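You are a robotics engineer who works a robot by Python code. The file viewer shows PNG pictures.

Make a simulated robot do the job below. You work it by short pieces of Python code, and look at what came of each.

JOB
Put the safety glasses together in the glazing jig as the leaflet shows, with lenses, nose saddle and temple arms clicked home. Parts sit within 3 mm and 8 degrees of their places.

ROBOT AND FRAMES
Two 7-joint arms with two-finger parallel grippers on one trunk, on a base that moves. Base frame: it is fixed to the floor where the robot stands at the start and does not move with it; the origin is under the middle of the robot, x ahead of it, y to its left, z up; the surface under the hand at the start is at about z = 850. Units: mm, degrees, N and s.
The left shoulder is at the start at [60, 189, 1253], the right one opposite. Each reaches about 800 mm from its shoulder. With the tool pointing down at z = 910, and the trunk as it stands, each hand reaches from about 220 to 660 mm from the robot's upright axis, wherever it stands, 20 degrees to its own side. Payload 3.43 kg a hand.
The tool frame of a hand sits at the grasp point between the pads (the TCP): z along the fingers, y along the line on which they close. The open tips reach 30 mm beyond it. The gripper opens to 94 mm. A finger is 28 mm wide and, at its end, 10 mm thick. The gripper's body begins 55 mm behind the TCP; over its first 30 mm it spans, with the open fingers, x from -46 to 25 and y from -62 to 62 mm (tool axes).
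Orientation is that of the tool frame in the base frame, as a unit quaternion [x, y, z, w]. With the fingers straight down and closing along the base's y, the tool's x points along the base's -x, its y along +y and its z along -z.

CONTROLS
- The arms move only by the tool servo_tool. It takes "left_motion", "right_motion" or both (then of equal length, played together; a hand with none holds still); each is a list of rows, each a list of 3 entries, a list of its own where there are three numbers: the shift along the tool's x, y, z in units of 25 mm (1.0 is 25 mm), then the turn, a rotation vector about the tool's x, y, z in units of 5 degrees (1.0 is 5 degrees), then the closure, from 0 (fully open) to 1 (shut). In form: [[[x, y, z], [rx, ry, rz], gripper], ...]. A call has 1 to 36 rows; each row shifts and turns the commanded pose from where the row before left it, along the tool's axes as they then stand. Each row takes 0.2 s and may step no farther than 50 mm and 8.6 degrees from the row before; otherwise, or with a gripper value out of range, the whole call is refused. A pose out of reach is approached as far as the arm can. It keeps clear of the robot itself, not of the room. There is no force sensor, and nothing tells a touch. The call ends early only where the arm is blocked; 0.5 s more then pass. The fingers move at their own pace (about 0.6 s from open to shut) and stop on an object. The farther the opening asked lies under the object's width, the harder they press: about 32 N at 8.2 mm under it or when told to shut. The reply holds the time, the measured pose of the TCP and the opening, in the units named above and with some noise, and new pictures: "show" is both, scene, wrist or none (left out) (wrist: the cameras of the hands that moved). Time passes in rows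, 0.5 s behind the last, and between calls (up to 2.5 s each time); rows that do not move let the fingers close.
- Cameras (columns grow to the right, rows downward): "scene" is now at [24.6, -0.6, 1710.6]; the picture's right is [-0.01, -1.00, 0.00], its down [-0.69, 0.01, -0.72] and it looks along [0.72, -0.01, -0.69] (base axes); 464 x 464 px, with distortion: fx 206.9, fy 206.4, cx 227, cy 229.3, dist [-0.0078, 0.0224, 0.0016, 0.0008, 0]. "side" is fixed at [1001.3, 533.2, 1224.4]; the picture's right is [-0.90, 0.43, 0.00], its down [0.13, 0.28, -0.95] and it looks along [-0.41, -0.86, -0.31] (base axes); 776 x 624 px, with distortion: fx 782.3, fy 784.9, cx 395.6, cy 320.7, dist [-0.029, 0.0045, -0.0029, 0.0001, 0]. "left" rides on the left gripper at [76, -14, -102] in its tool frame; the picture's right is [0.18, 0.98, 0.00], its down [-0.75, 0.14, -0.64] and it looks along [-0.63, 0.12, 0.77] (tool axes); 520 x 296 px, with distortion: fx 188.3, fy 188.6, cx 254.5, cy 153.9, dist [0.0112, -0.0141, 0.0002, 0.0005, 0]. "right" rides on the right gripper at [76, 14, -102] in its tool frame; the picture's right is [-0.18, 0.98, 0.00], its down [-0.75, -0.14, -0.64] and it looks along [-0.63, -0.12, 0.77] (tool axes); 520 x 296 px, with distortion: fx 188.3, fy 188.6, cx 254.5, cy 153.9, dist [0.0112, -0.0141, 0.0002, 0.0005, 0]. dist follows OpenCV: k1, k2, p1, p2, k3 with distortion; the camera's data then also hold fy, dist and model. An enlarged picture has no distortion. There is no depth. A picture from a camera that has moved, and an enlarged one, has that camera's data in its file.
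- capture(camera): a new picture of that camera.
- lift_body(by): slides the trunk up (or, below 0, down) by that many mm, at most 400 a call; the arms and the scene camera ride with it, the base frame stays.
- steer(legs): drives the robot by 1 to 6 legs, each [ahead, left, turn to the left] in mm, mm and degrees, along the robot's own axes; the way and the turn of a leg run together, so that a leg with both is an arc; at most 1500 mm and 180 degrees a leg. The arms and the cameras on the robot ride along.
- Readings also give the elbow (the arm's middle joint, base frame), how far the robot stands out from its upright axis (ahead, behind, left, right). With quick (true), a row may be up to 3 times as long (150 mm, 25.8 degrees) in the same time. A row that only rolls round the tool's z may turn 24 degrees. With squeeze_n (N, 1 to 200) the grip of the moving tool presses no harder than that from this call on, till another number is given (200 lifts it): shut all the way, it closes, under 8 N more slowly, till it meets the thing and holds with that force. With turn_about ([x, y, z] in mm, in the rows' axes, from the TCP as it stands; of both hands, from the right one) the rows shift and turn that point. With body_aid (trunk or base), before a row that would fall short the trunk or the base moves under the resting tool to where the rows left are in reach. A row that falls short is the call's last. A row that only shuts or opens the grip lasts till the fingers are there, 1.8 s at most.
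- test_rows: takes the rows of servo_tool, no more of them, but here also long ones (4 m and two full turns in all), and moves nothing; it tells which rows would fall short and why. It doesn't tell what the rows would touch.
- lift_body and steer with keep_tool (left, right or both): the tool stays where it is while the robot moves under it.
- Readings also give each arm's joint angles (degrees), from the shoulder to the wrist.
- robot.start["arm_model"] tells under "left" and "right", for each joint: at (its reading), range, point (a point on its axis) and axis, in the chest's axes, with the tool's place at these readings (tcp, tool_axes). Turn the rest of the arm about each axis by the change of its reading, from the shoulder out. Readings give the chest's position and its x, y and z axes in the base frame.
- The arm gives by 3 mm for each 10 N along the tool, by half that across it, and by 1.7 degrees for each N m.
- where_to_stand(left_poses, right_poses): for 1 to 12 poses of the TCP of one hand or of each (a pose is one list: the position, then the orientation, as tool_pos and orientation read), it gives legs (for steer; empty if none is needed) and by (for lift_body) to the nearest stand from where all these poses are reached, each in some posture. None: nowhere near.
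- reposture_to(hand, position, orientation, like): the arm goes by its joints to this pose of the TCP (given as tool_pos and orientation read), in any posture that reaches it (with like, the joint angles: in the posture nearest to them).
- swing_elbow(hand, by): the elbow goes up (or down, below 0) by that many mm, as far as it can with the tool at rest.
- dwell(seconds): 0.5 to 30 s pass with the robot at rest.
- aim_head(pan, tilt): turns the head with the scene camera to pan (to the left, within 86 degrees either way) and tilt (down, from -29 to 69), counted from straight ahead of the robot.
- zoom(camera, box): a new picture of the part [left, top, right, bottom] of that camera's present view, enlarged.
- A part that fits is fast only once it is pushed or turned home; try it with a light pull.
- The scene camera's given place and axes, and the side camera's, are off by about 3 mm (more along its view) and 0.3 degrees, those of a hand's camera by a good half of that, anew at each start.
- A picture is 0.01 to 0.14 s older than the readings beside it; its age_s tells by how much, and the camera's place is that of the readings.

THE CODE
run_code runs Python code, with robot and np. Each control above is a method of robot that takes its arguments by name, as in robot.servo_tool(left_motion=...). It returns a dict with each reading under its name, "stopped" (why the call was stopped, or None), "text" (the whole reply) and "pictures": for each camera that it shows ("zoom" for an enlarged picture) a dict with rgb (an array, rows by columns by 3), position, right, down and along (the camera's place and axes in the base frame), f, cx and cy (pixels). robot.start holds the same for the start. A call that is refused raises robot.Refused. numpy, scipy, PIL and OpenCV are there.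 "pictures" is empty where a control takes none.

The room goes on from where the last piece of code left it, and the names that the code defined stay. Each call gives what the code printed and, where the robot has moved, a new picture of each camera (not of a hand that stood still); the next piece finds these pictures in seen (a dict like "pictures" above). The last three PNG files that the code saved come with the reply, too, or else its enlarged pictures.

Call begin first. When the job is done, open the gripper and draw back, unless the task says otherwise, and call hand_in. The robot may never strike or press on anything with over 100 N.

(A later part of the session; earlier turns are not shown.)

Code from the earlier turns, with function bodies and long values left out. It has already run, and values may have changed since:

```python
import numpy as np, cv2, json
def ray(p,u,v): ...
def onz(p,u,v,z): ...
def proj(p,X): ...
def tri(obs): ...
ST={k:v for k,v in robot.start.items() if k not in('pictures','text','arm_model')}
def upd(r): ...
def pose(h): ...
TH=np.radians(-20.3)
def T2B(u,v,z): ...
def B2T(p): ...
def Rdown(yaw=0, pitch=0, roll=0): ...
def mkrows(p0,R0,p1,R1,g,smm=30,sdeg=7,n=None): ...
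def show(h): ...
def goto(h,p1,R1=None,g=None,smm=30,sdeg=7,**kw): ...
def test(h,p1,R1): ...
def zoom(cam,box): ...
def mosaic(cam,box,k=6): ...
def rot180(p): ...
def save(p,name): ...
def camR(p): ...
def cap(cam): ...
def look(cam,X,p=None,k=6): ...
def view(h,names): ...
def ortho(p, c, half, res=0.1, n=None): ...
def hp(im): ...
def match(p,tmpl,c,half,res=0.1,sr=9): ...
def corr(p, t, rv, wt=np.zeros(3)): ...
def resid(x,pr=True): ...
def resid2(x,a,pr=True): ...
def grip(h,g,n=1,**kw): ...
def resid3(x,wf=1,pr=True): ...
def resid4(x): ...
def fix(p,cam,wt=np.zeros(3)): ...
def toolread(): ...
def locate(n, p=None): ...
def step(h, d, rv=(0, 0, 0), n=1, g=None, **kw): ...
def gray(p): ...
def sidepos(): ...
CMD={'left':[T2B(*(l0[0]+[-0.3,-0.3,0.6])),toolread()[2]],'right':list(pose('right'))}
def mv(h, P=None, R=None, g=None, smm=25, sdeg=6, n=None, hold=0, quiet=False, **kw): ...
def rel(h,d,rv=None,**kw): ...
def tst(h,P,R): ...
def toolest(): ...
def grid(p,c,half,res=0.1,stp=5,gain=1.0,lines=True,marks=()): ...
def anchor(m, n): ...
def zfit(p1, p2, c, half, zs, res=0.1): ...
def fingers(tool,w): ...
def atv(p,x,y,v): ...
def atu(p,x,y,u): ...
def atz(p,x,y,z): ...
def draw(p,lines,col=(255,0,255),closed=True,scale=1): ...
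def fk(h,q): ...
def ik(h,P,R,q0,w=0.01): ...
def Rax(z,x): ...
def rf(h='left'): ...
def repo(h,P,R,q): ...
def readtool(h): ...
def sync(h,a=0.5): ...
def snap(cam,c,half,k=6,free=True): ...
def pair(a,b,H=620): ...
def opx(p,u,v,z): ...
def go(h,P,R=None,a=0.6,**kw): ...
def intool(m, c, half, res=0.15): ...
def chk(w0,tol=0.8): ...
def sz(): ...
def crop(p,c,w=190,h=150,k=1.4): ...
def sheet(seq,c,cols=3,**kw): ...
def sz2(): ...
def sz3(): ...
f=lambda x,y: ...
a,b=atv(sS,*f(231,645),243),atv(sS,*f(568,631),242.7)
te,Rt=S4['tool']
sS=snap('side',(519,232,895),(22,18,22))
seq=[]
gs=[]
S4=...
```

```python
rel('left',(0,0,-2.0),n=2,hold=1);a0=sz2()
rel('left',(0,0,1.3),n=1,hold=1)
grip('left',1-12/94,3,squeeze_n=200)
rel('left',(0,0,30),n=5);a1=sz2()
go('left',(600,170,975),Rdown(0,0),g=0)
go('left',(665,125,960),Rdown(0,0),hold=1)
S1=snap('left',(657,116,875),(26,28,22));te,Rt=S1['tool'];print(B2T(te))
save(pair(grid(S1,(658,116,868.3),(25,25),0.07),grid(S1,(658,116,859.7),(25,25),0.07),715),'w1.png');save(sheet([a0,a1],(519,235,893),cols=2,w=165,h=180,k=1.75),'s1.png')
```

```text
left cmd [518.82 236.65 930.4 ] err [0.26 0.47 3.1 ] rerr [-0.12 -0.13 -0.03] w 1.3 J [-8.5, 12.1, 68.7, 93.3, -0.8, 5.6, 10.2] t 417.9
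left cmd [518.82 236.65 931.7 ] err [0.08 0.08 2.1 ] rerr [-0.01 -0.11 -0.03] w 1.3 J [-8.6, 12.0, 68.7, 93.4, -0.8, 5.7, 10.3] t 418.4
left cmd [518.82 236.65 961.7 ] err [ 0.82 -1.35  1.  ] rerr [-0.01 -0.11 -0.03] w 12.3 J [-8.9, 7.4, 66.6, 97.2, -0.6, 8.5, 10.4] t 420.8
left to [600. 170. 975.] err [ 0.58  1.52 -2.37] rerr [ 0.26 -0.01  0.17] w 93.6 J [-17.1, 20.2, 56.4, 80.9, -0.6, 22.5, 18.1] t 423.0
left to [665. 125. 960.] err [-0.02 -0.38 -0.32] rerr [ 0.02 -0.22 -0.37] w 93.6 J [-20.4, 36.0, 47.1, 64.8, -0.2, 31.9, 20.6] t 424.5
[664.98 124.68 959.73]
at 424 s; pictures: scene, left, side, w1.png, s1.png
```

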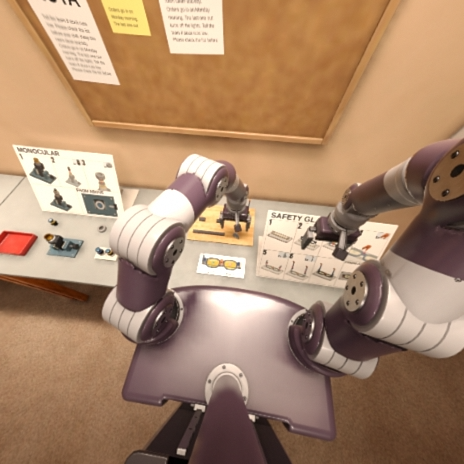

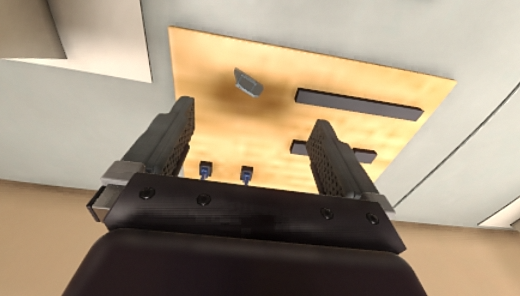

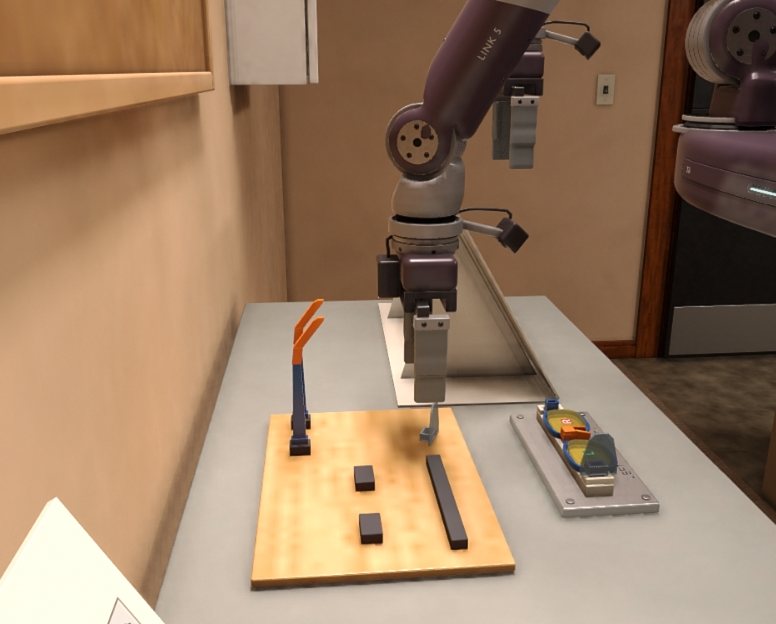

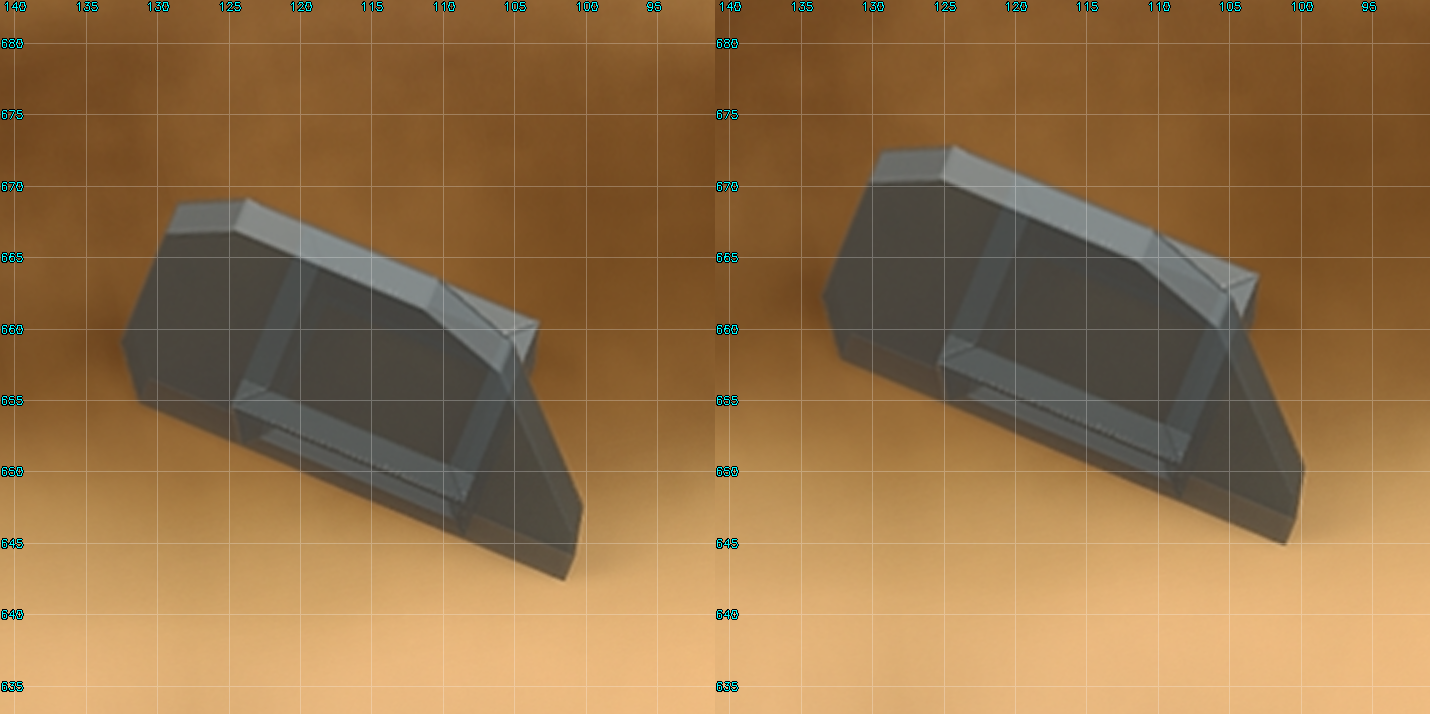

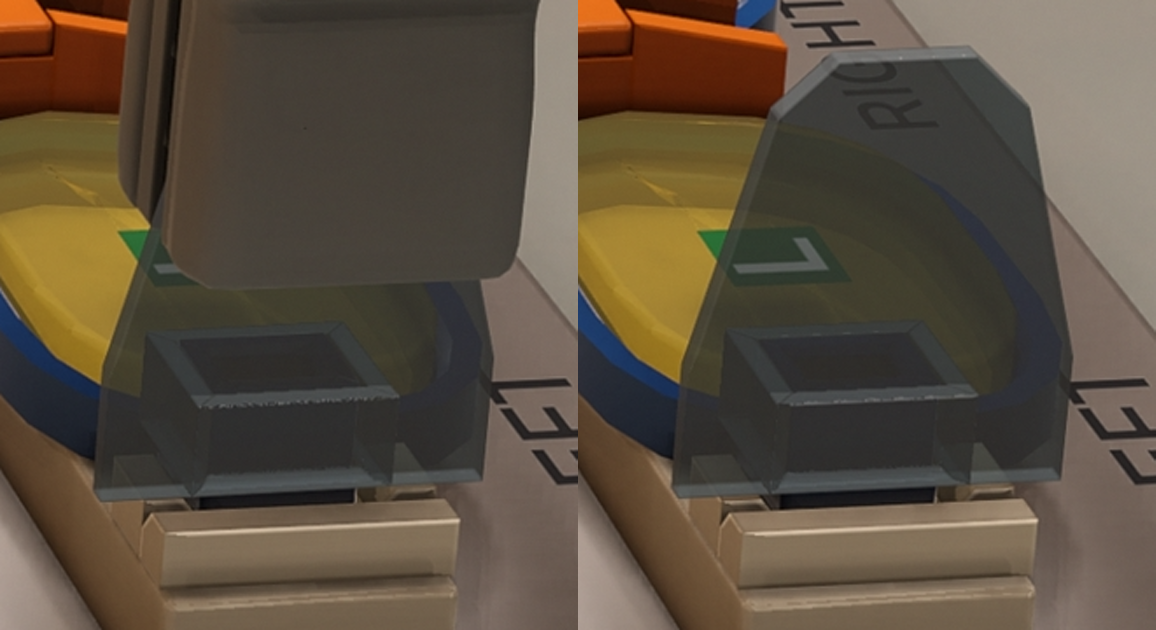

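```python
go('left',(652.3,116.3,950),Rdown(-113,0),g=1-16/94,sdeg=7)
go('left',(652.3,116.3,925),smm=8,hold=1,a=0.4)
S2=snap('left',(655,116,875),(26,26,22));te,Rt=S2['tool'];print(B2T(te))
save(pair(grid(S2,(655,116,868.3),(22,22),0.07,marks=fingers((te,Rt),ST['left_width'])),grid(S2,(655,116,859.7),(22,22),0.07,marks=fingers((te,Rt),2))),'w1.png')
```

```text
left to [652.3 116.3 950. ] err [-0.43 -1.31  2.09] rerr [-0.1   0.26  0.14] w 15.6 J [-22.1, 36.2, 47.3, 66.5, 0.6, 30.0, -90.9] t 428.2
left to [652.3 116.3 925. ] err [ 0.66 -1.16 -1.01] rerr [-0.17  0.2   0.24] w 15.6 J [-21.8, 41.0, 47.3, 63.7, 0.6, 28.0, -91.1] t 429.4
[652.8  115.42 924.23]
at 429 s; pictures: scene, left, side, w1.png
```

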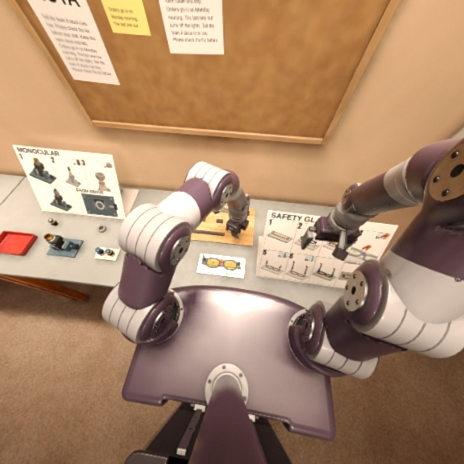

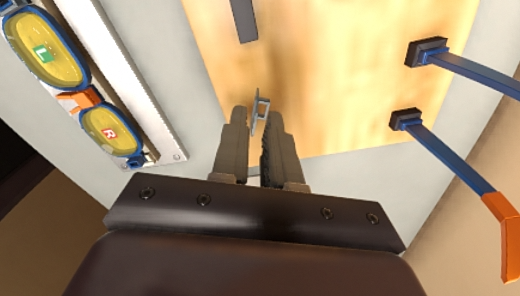

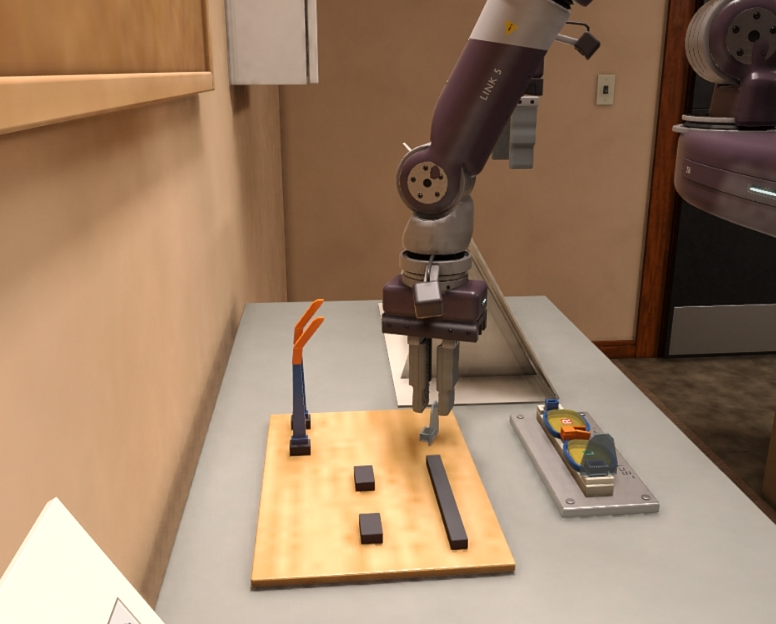

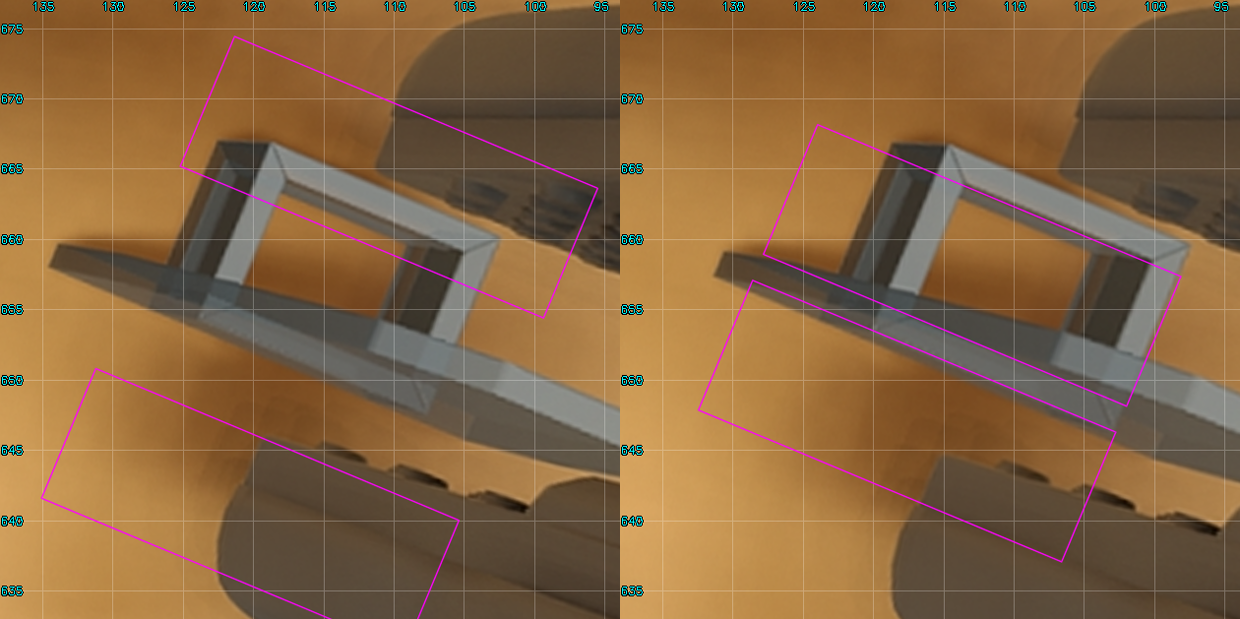

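```python
show('left')
print(CMD)
```

```text
left T [653.62 114.37 923.8 ] z [-0.007, -0.004, -1.0] y [0.922, -0.387, -0.005] w 15.6 t 429.4 J [-21.8, 41.0, 47.3, 63.7, 0.6, 28.0, -91.1]
{'left': [array([ 652.22, -117.76,  924.6 ]), Rotation.from_matrix(array([[ 0.68,  0.73, -0.  ],
                            [ 0.73, -0.68, -0.  ],
                            [-0.  , -0.  , -1.  ]]))], 'right': [array([ 435.66, -321.09, 1140.  ]), Rotation.from_matrix(array([[-0.94,  0.35,  0.  ],
                            [ 0.35,  0.94,  0.  ],
                            [ 0.  ,  0.  , -1.  ]]))]}
at 429 s; pictures: none, as the robot has not moved
```

```python
mv('left',(652.4,115.6,913.7),Rdown(-113,0),n=4,hold=1)
m=snap('left',(652,115,895),(30,30,25))
s=snap('side',(652,115,895),(30,30,40))
save(pair(m,s),'a.png')
```

```text
left cmd [652.4 115.6 913.7] err [1.24 1.87 1.3 ] rerr [-0.09 -0.24 -0.29] w 15.6 J [-21.9, 42.6, 47.5, 62.9, 0.1, 26.8, -91.0] t 430.6
at 431 s; pictures: scene, left, side, a.png
```

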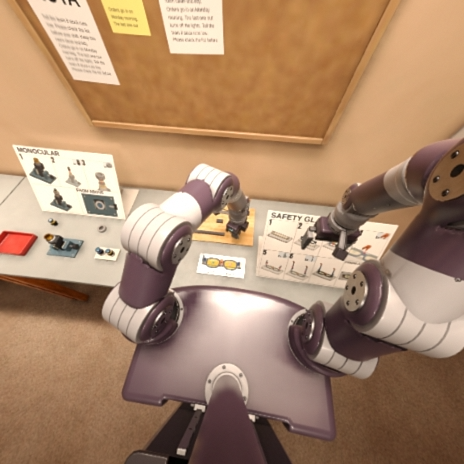

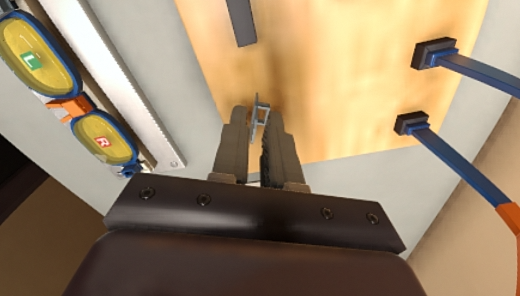

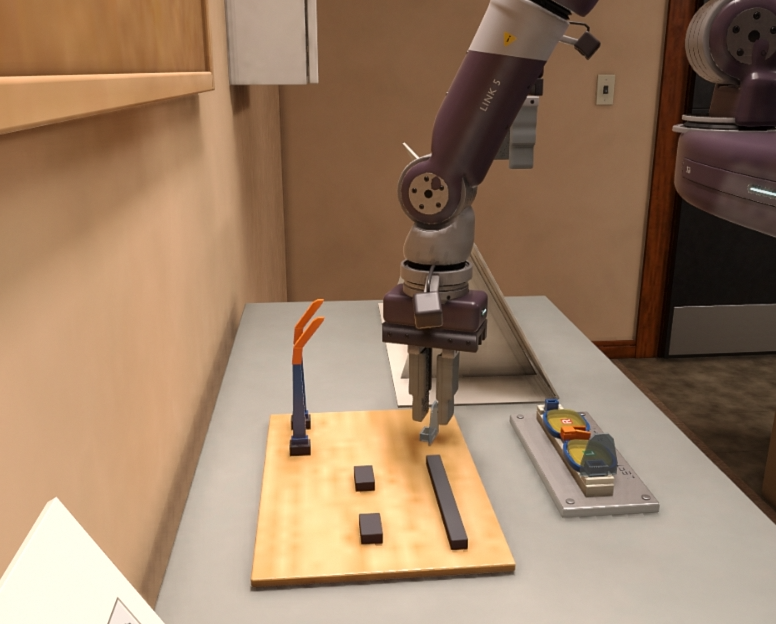

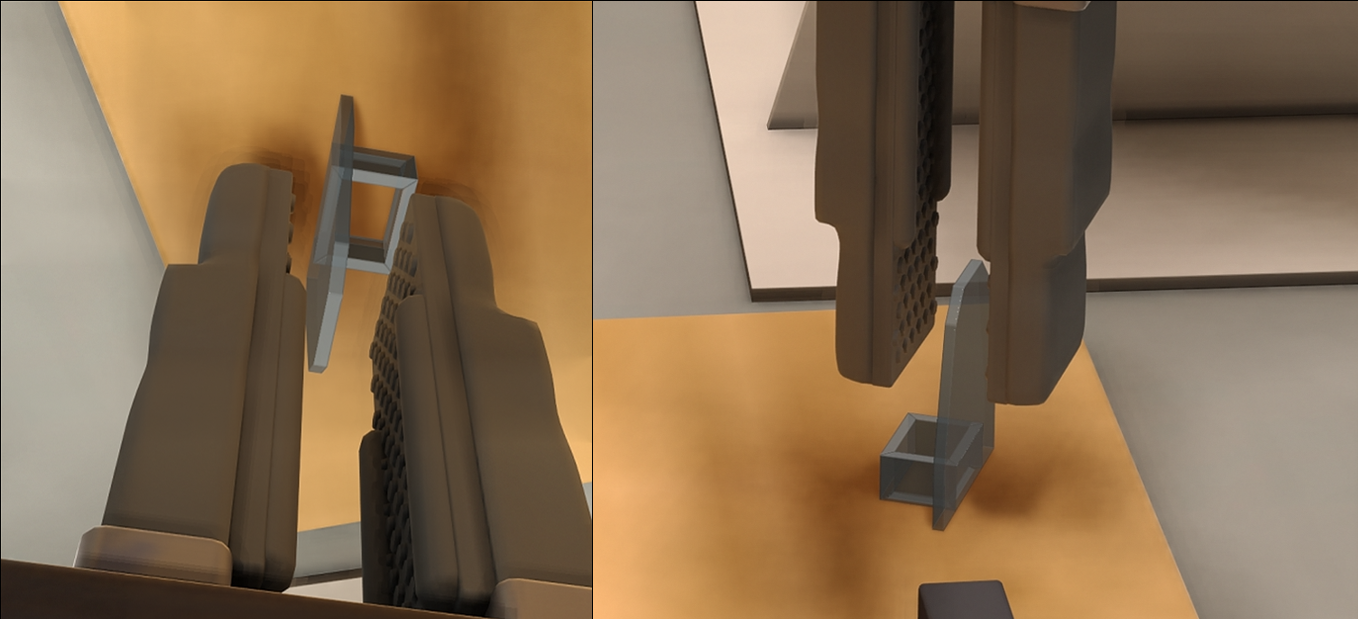

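```python
grip('left',1-7/94,2);print(ST['left_width'])
m0=snap('left',(652,115,895),(30,30,25))
grip('left',1.0,1,squeeze_n=14);print(ST['left_width'])
m=snap('left',(652,115,895),(30,30,25))
s=snap('side',(652,115,895),(30,30,40))
save(pair(m,s),'a.png');save(m0,'b.png');show('left')
```

```text
7.2
1.3
left T [653.14 117.39 914.7 ] z [0.001, 0.001, -1.0] y [0.919, -0.394, 0.001] w 1.3 t 432.6 J [-22.0, 42.7, 47.4, 62.8, 0.0, 27.1, -90.9]
at 433 s; pictures: scene, left, side, a.png, b.png
```

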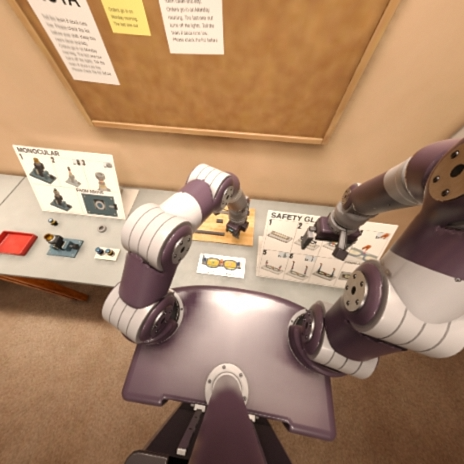

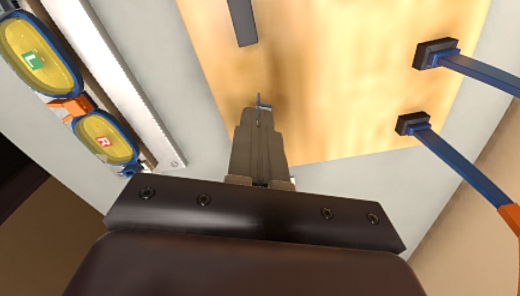

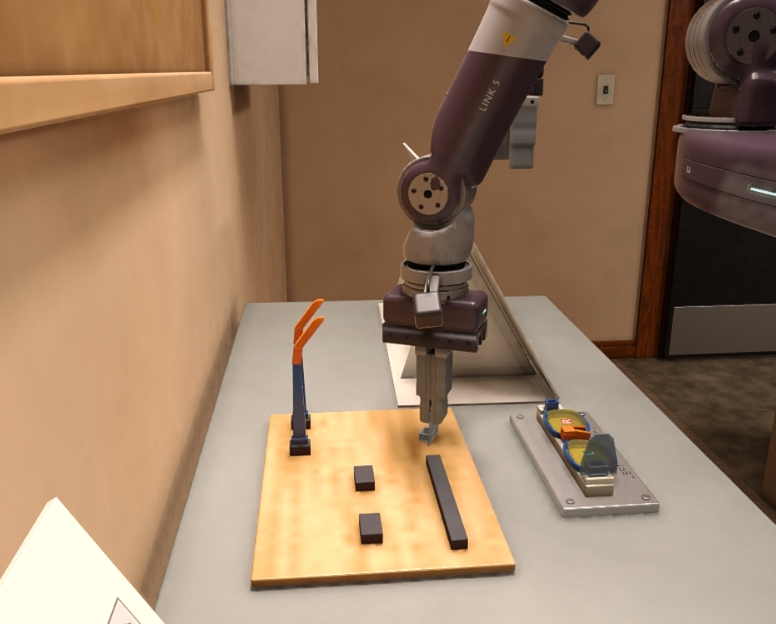

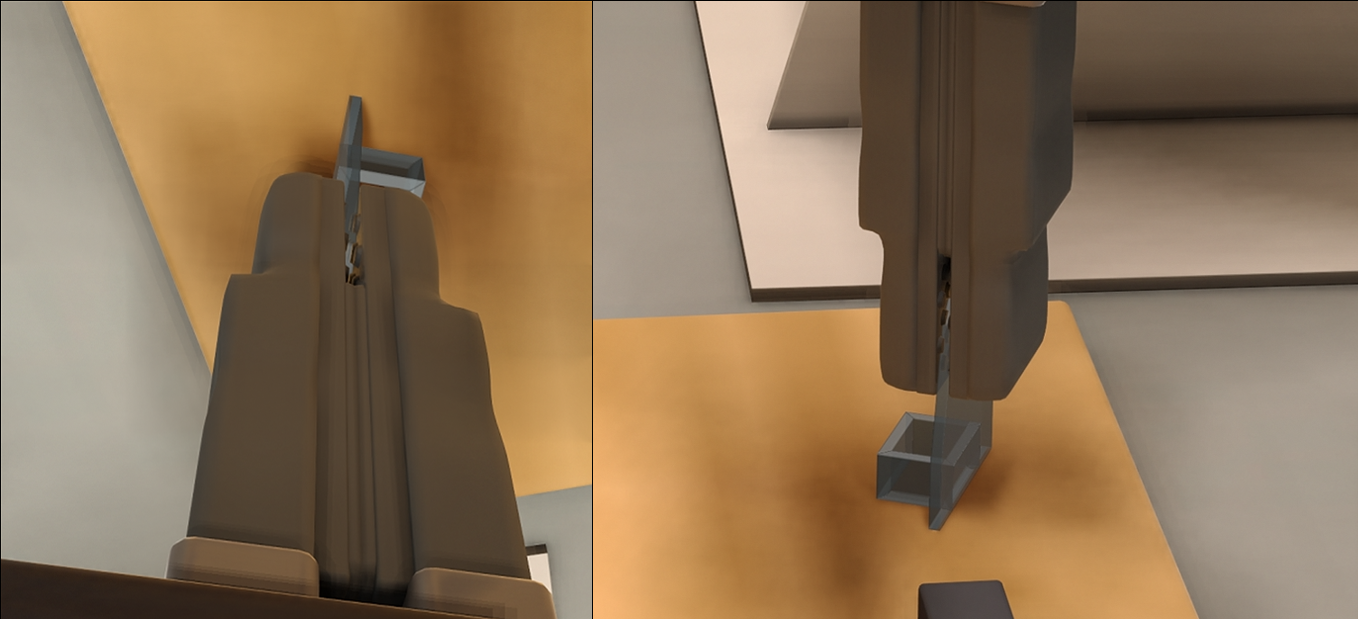

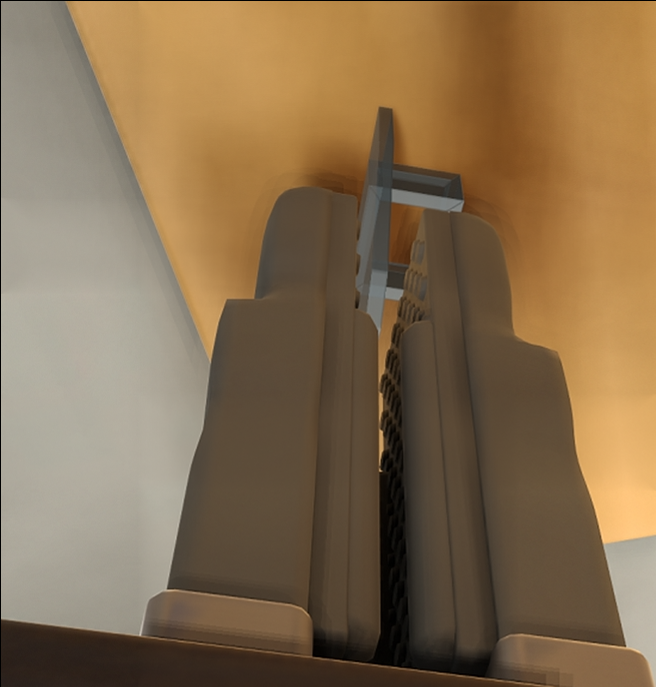

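```python
rel('left',(0,0,10),n=2);chk(1.3)
rel('left',(0,0,34),n=3);chk(1.3)
s1=snap('side',(652,115,925),(30,30,40))
tst('left',(600,100,957),Rdown(-55,0))
mv('left',(620,100,957),Rdown(-55,0),smm=12,sdeg=5);chk(1.3)
go('left',(580,90,957),Rdown(0.75,0),smm=12,sdeg=5,hold=1);chk(1.3)
s=snap('side',(580,90,925),(30,30,40))
save(pair(s1,s),'a.png')
```

```text
left cmd [652.4 115.6 923.7] err [ 0.21 -0.22  0.7 ] rerr [-0.   -0.16 -0.18] w 1.3 J [-22.1, 40.8, 47.4, 64.0, -0.1, 27.8, -90.8] t 433.3
left cmd [652.4 115.6 957.7] err [ 0.53 -0.53  1.5 ] rerr [-0.   -0.16 -0.18] w 1.3 J [-22.1, 35.1, 46.9, 67.6, -0.1, 30.4, -90.7] t 434.3
every row is in reach
left cmd [620. 100. 957.] err [-0.78  0.15 -0.2 ] rerr [-0.07 -0.22  0.09] w 1.3 J [-26.1, 30.7, 50.8, 71.7, -0.3, 26.6, -28.3] t 437.1
left to [580.  90. 957.] err [-1.03  0.09 -0.06] rerr [ 0.04 -0.15 -0.2 ] w 1.3 J [-30.2, 25.7, 53.9, 78.2, -0.5, 22.0, 31.6] t 440.0
at 440 s; pictures: scene, left, side, a.png
```

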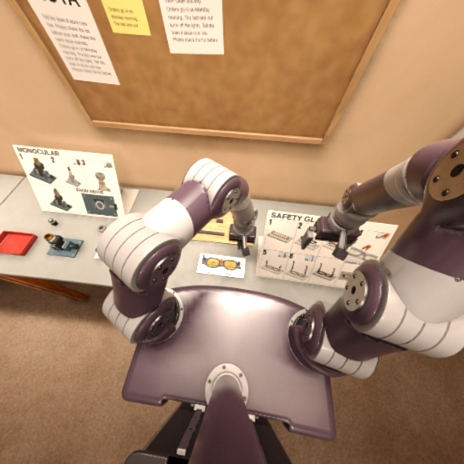

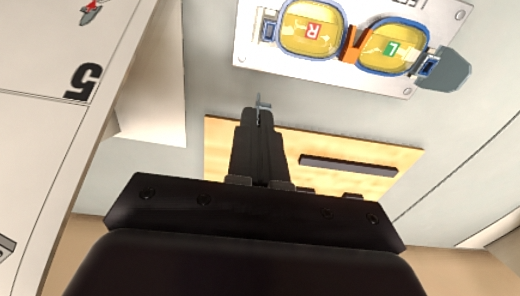

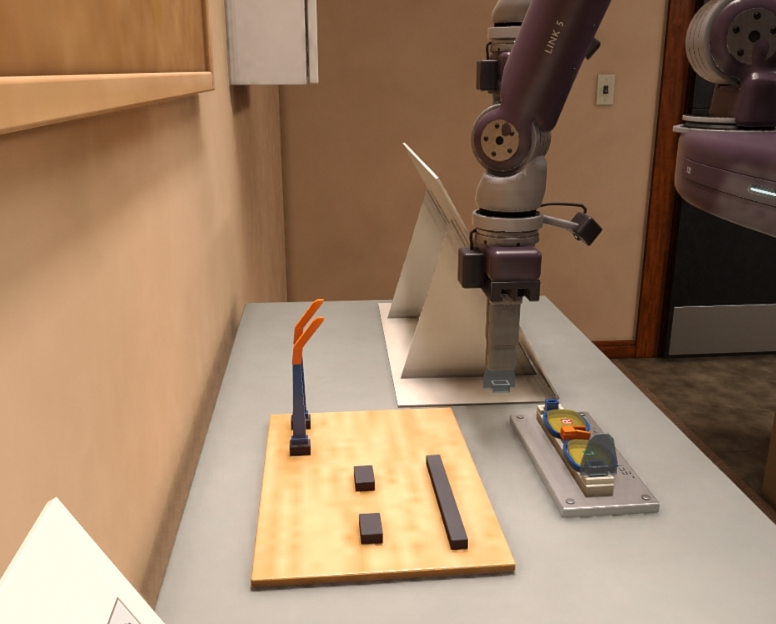

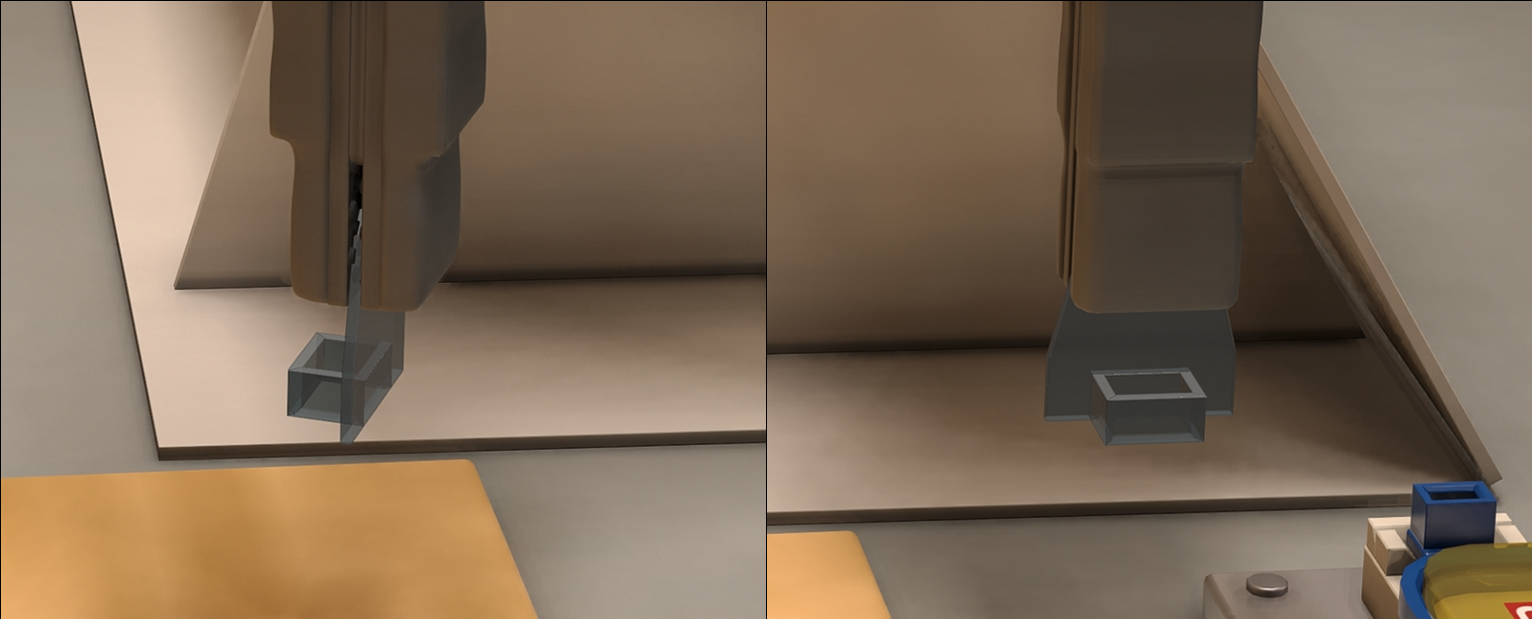

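```python
go('left',(522,85.5,950),Rdown(0.75,0),smm=10,hold=1);chk(1.3)
m=snap('left',(521,90,892),(24,20,12))
s=snap('side',(521,90,897),(24,20,25))
te,Rt=m['tool'];print(B2T(te))
zb=B2T(te)[2]-54.3
a=grid(m,(521,90,887),(20,18),0.06,marks=fingers(m['tool'],1.3))
b=grid(m,(521,90,zb),(20,18),0.06,marks=fingers(m['tool'],1.3))
save(np.hstack([a,b]),'a.png');save(pair(m,s,800),'b.png');print(zb,m['rgb'].shape,s['rgb'].shape)
```

```text
left to [522.   85.5 950. ] err [0.13 0.16 0.6 ] rerr [0.05 0.21 0.23] w 1.3 J [-36.0, 19.5, 59.8, 85.1, 0.2, 15.7, 37.1] t 441.8
[522.11  85.63 950.5 ]
896.2044285138034 (401, 519, 3) (627, 775, 3)
at 442 s; pictures: scene, left, side, a.png
```

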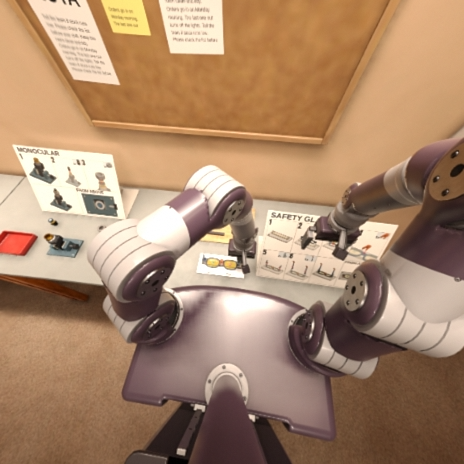

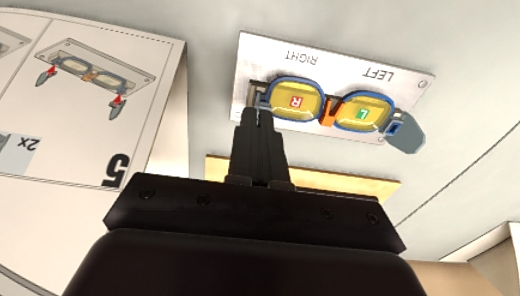

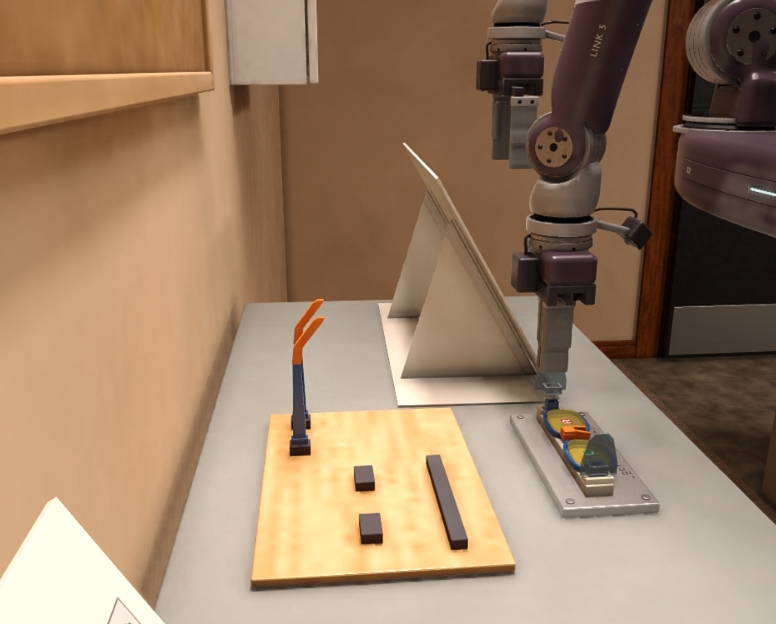

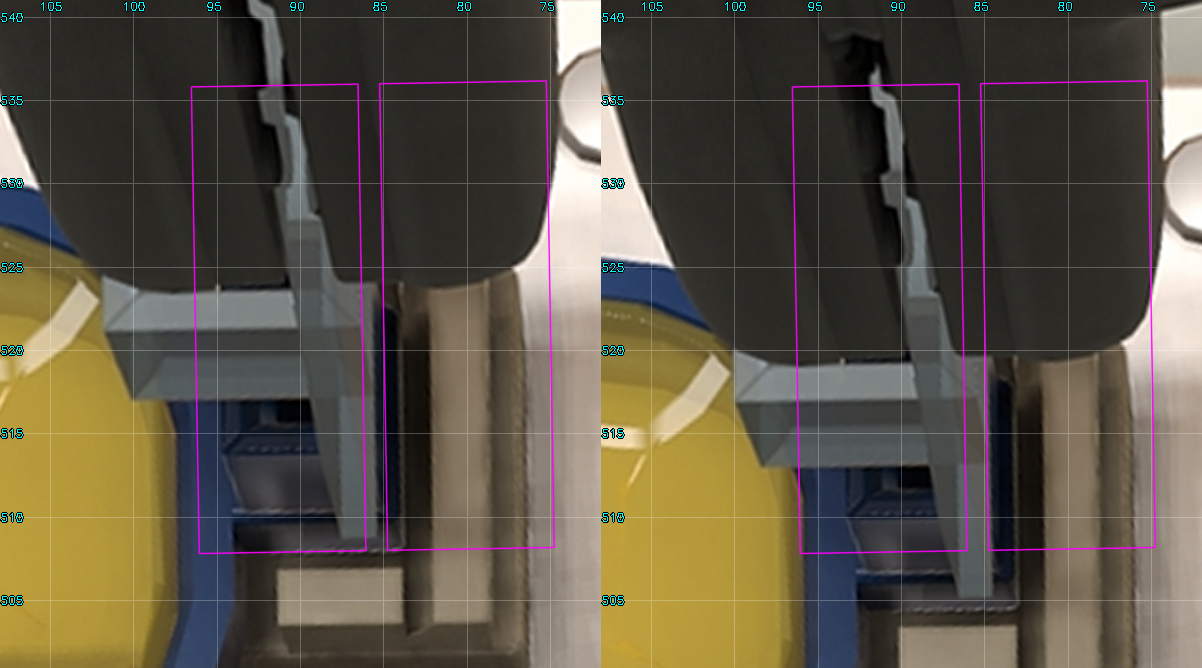

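View b.png

```text
The path b.png is not an absolute path, it should start with `/`. Maybe you meant /b.png?
```

```python
r=look('right',T2B(521,90,892))
save(pair(crop(s,(521,90,895),w=360,h=360,k=2),r,700),'a.png')
import os;print(os.getcwd())
```

```text
/workdir/runs/start0
at 442 s; pictures: none, as the robot has not moved
```

View /workdir/runs/start0/a.png

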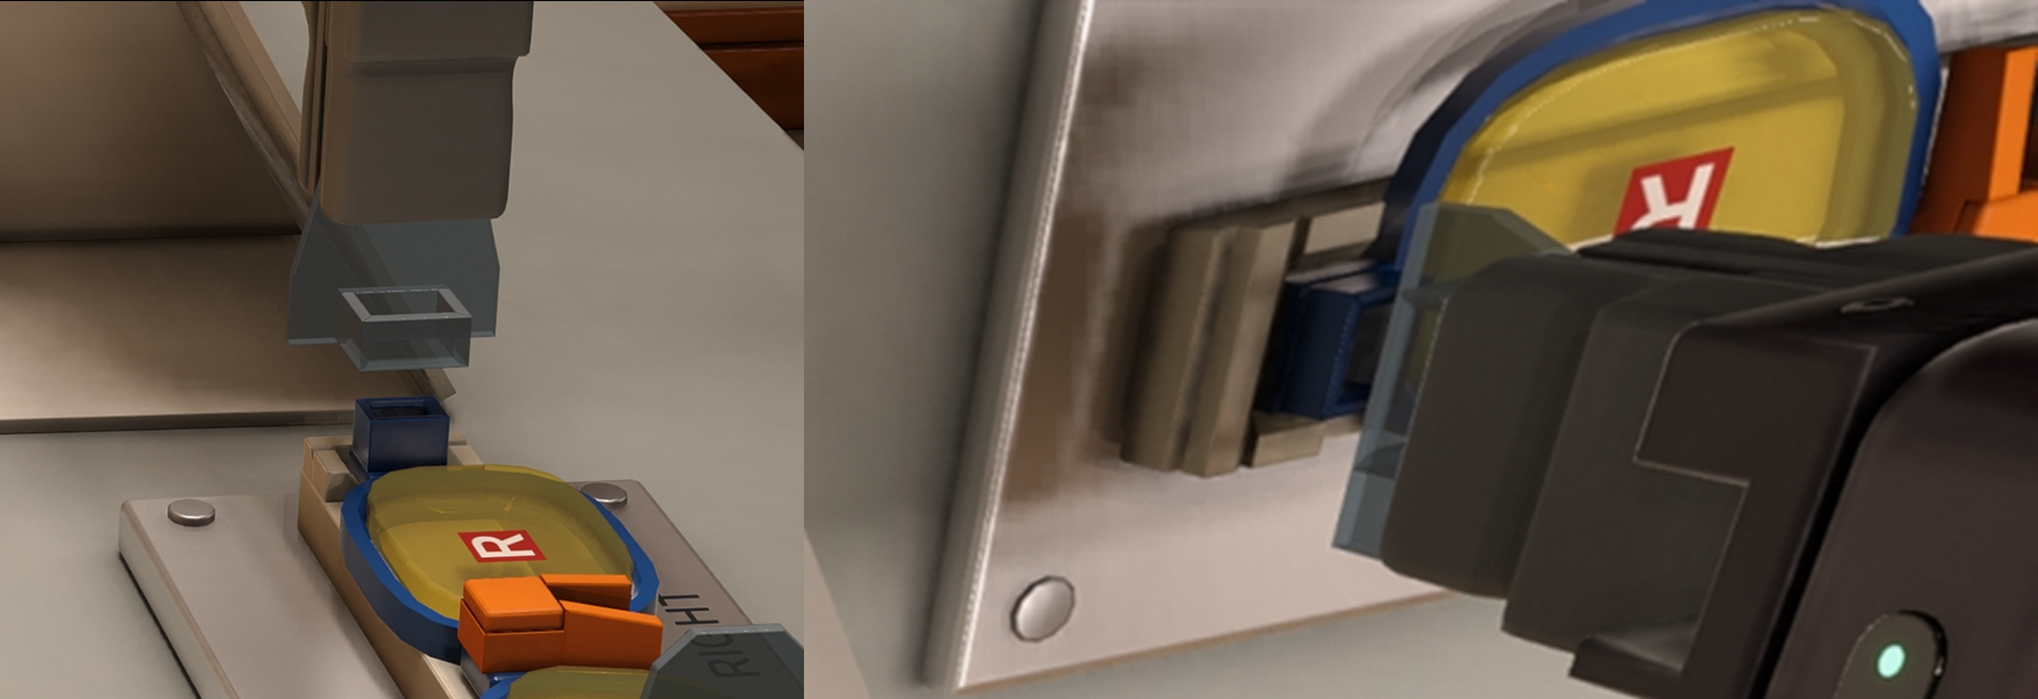

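```python
def vgrid(p,c,half,res=0.06,stp=5,marks=()):
    # ortho on plane v=c[1]; +u to the left, +z up
    hu,hz=half
    us=np.arange(c[0]+hu,c[0]-hu,-res);zs=np.arange(c[2]+hz,c[2]-hz,-res)
    U,Z=np.meshgrid(us,zs)
    cs,sn=np.cos(TH),np.sin(TH)
    X=np.stack([U*cs-c[1]*sn,U*sn+c[1]*cs,Z],-1).reshape(-1,3)
    uv=proj(p,X).reshape(*U.shape,2).astype(np.float32)
    im=cv2.remap(p['rgb'],uv[...,0],uv[...,1],cv2.INTER_CUBIC);im=np.ascontiguousarray(im);ov=im.copy();H,W=im.shape[:2]
    UU=np.arange(np.ceil((c[0]-hu)/stp)*stp,c[0]+hu,stp);ZZ=np.arange(np.ceil((c[2]-hz)/stp)*stp,c[2]+hz,stp)
    for u in UU:x=int(round((c[0]+hu-u)/res));cv2.line(ov,(x,0),(x,H),(255,255,255),1)
    for z in ZZ:y=int(round((c[2]+hz-z)/res));cv2.line(ov,(0,y),(W,y),(255,255,255),1)
    im=cv2.addWeighted(im,0.75,ov,0.25,0)
    for u in UU:x=int(round((c[0]+hu-u)/res));cv2.putText(im,'%d'%u,(x-11,10),0,0.38,(0,0,0),2);cv2.putText(im,'%d'%u,(x-11,10),0,0.38,(0,255,255),1)
    for z in ZZ:y=int(round((c[2]+hz-z)/res));cv2.putText(im,'%d'%z,(0,y+4),0,0.38,(0,0,0),2);cv2.putText(im,'%d'%z,(0,y+4),0,0.38,(0,255,255),1)
    return im
print(T2B(100,20,5),[100*np.cos(TH)-20*np.sin(TH),100*np.sin(TH)+20*np.cos(TH)])
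save(np.hstack([vgrid(s,(521,98.3,897),(22,24)),vgrid(s,(521,95,897),(22,24))]),'a.png')
```

```text
[100.73 -15.94   5.  ] [np.float64(100.72760649265487), np.float64(-15.935786465087634)]
at 442 s; pictures: a.png
```

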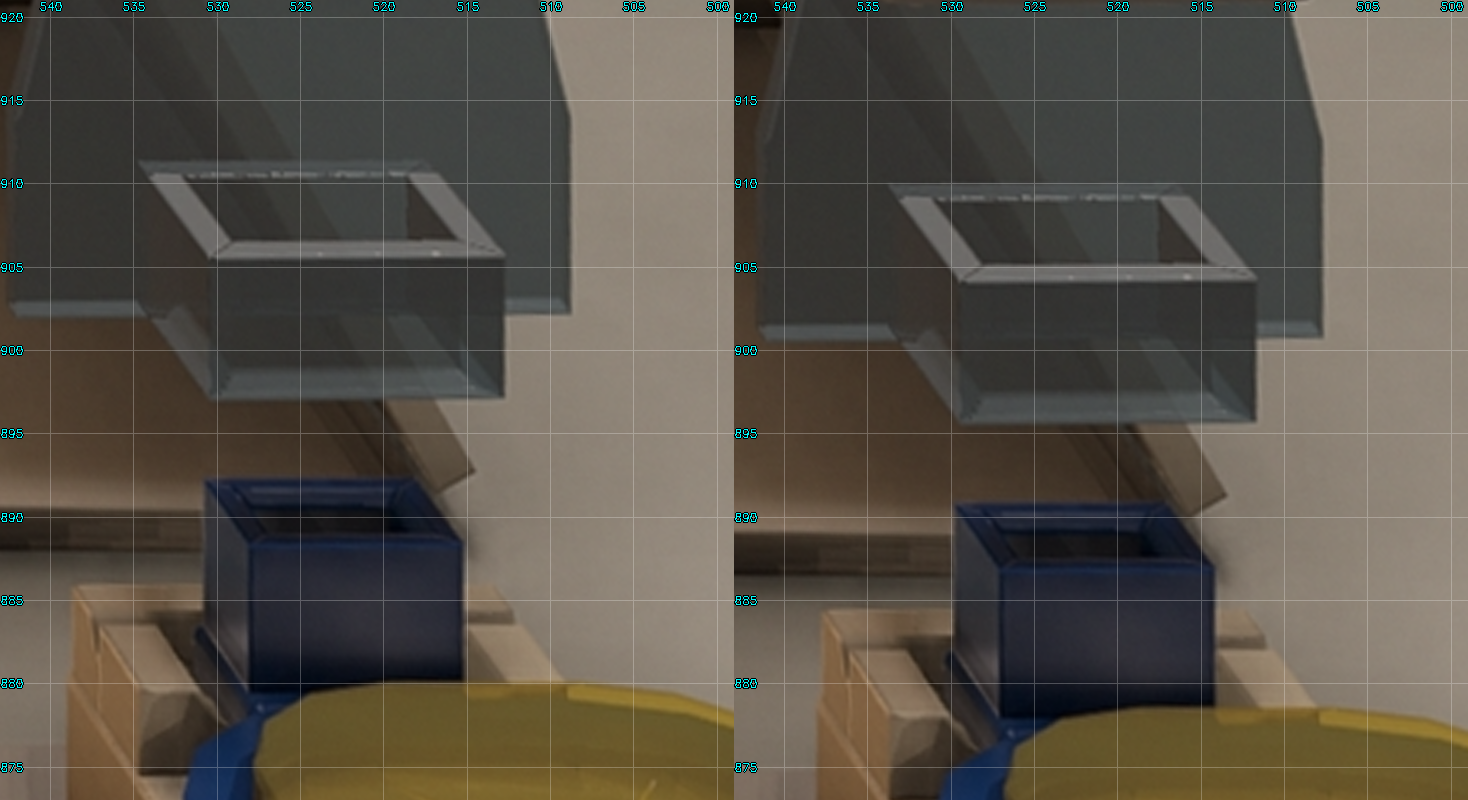

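```python
rel('left',(-1.1,-1.3,-7),n=3,hold=1);chk(1.3)
m=snap('left',(521,90,890),(24,20,12))
s=snap('side',(521,90,895),(24,20,25))
te,Rt=m['tool'];print(B2T(te))
zb=B2T(te)[2]-53.7
a=grid(m,(517,90,887),(14,16),0.05)
b=grid(m,(517,90,zb),(14,16),0.05)
save(np.hstack([a,b]),'a.png');save(np.hstack([vgrid(s,(521,97,892),(20,18)),vgrid(s,(521,94.7,892),(20,18))]),'b.png');print(zb)
```

```text
left cmd [520.98  84.29 943.36] err [0.91 0.53 0.14] rerr [-0.33 -0.42  0.19] w 1.3 J [-36.1, 20.6, 60.4, 84.4, 0.3, 14.2, 37.1] t 442.9
[521.29  84.51 943.14]
889.4377256462378
at 443 s; pictures: scene, left, side, a.png, b.png
```

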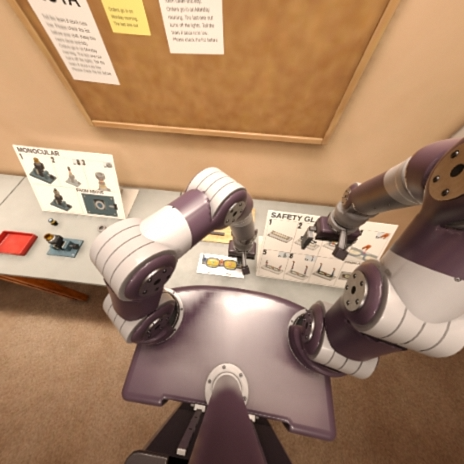

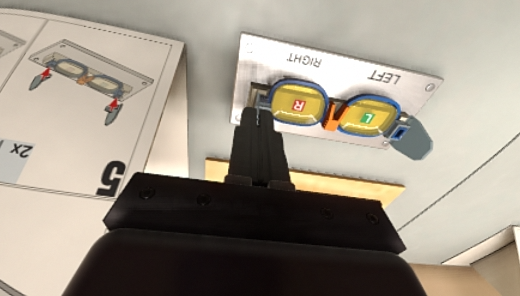

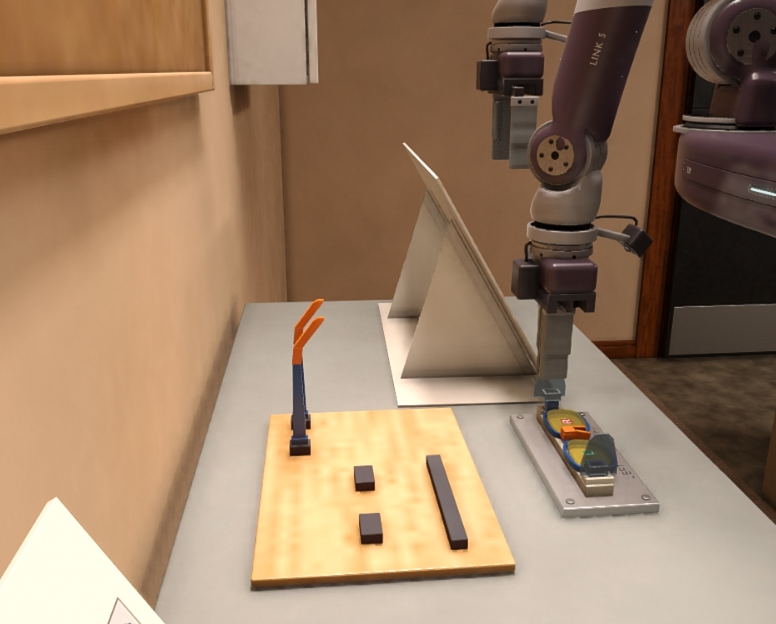

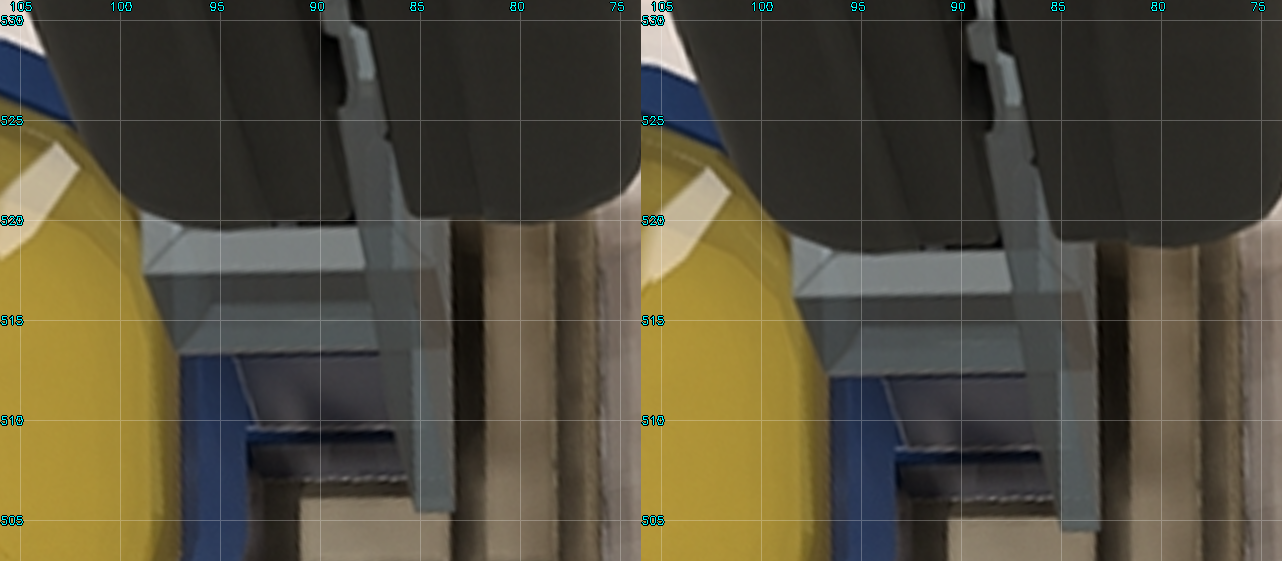

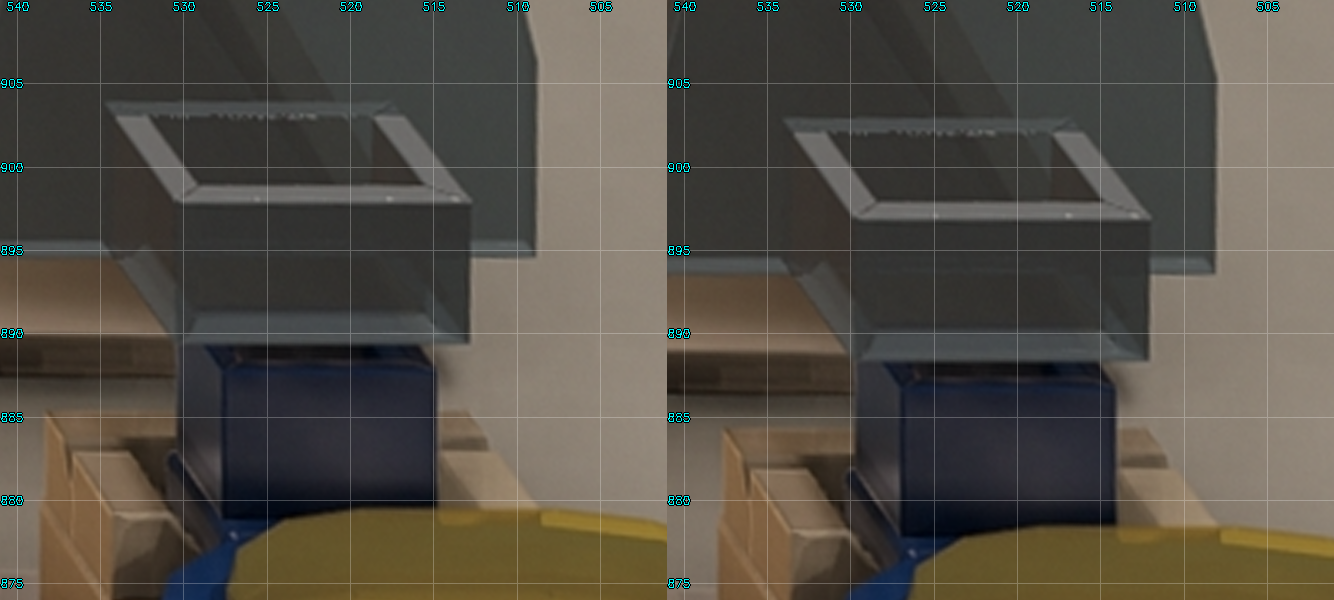

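```python
rel('left',(-1.1,0,-1.0),n=2,hold=1);chk(1.3)
m=snap('left',(521,90,890),(24,20,12))
s=snap('side',(521,90,895),(24,20,25))
te,Rt=m['tool'];print(B2T(te))
zb=B2T(te)[2]-53.7
a=grid(m,(517,90,887),(14,16),0.05)
save(pair(a,vgrid(s,(521,97,892),(20,18)),600),'a.png');print(zb)
```

```text
left cmd [519.88  84.29 942.36] err [0.83 0.84 0.44] rerr [-0.35 -0.3   0.08] w 1.3 J [-36.2, 20.5, 60.5, 84.6, 0.3, 14.0, 37.2] t 443.7
[520.23  84.81 942.37]
888.6714370754894
at 444 s; pictures: scene, side, a.png
```

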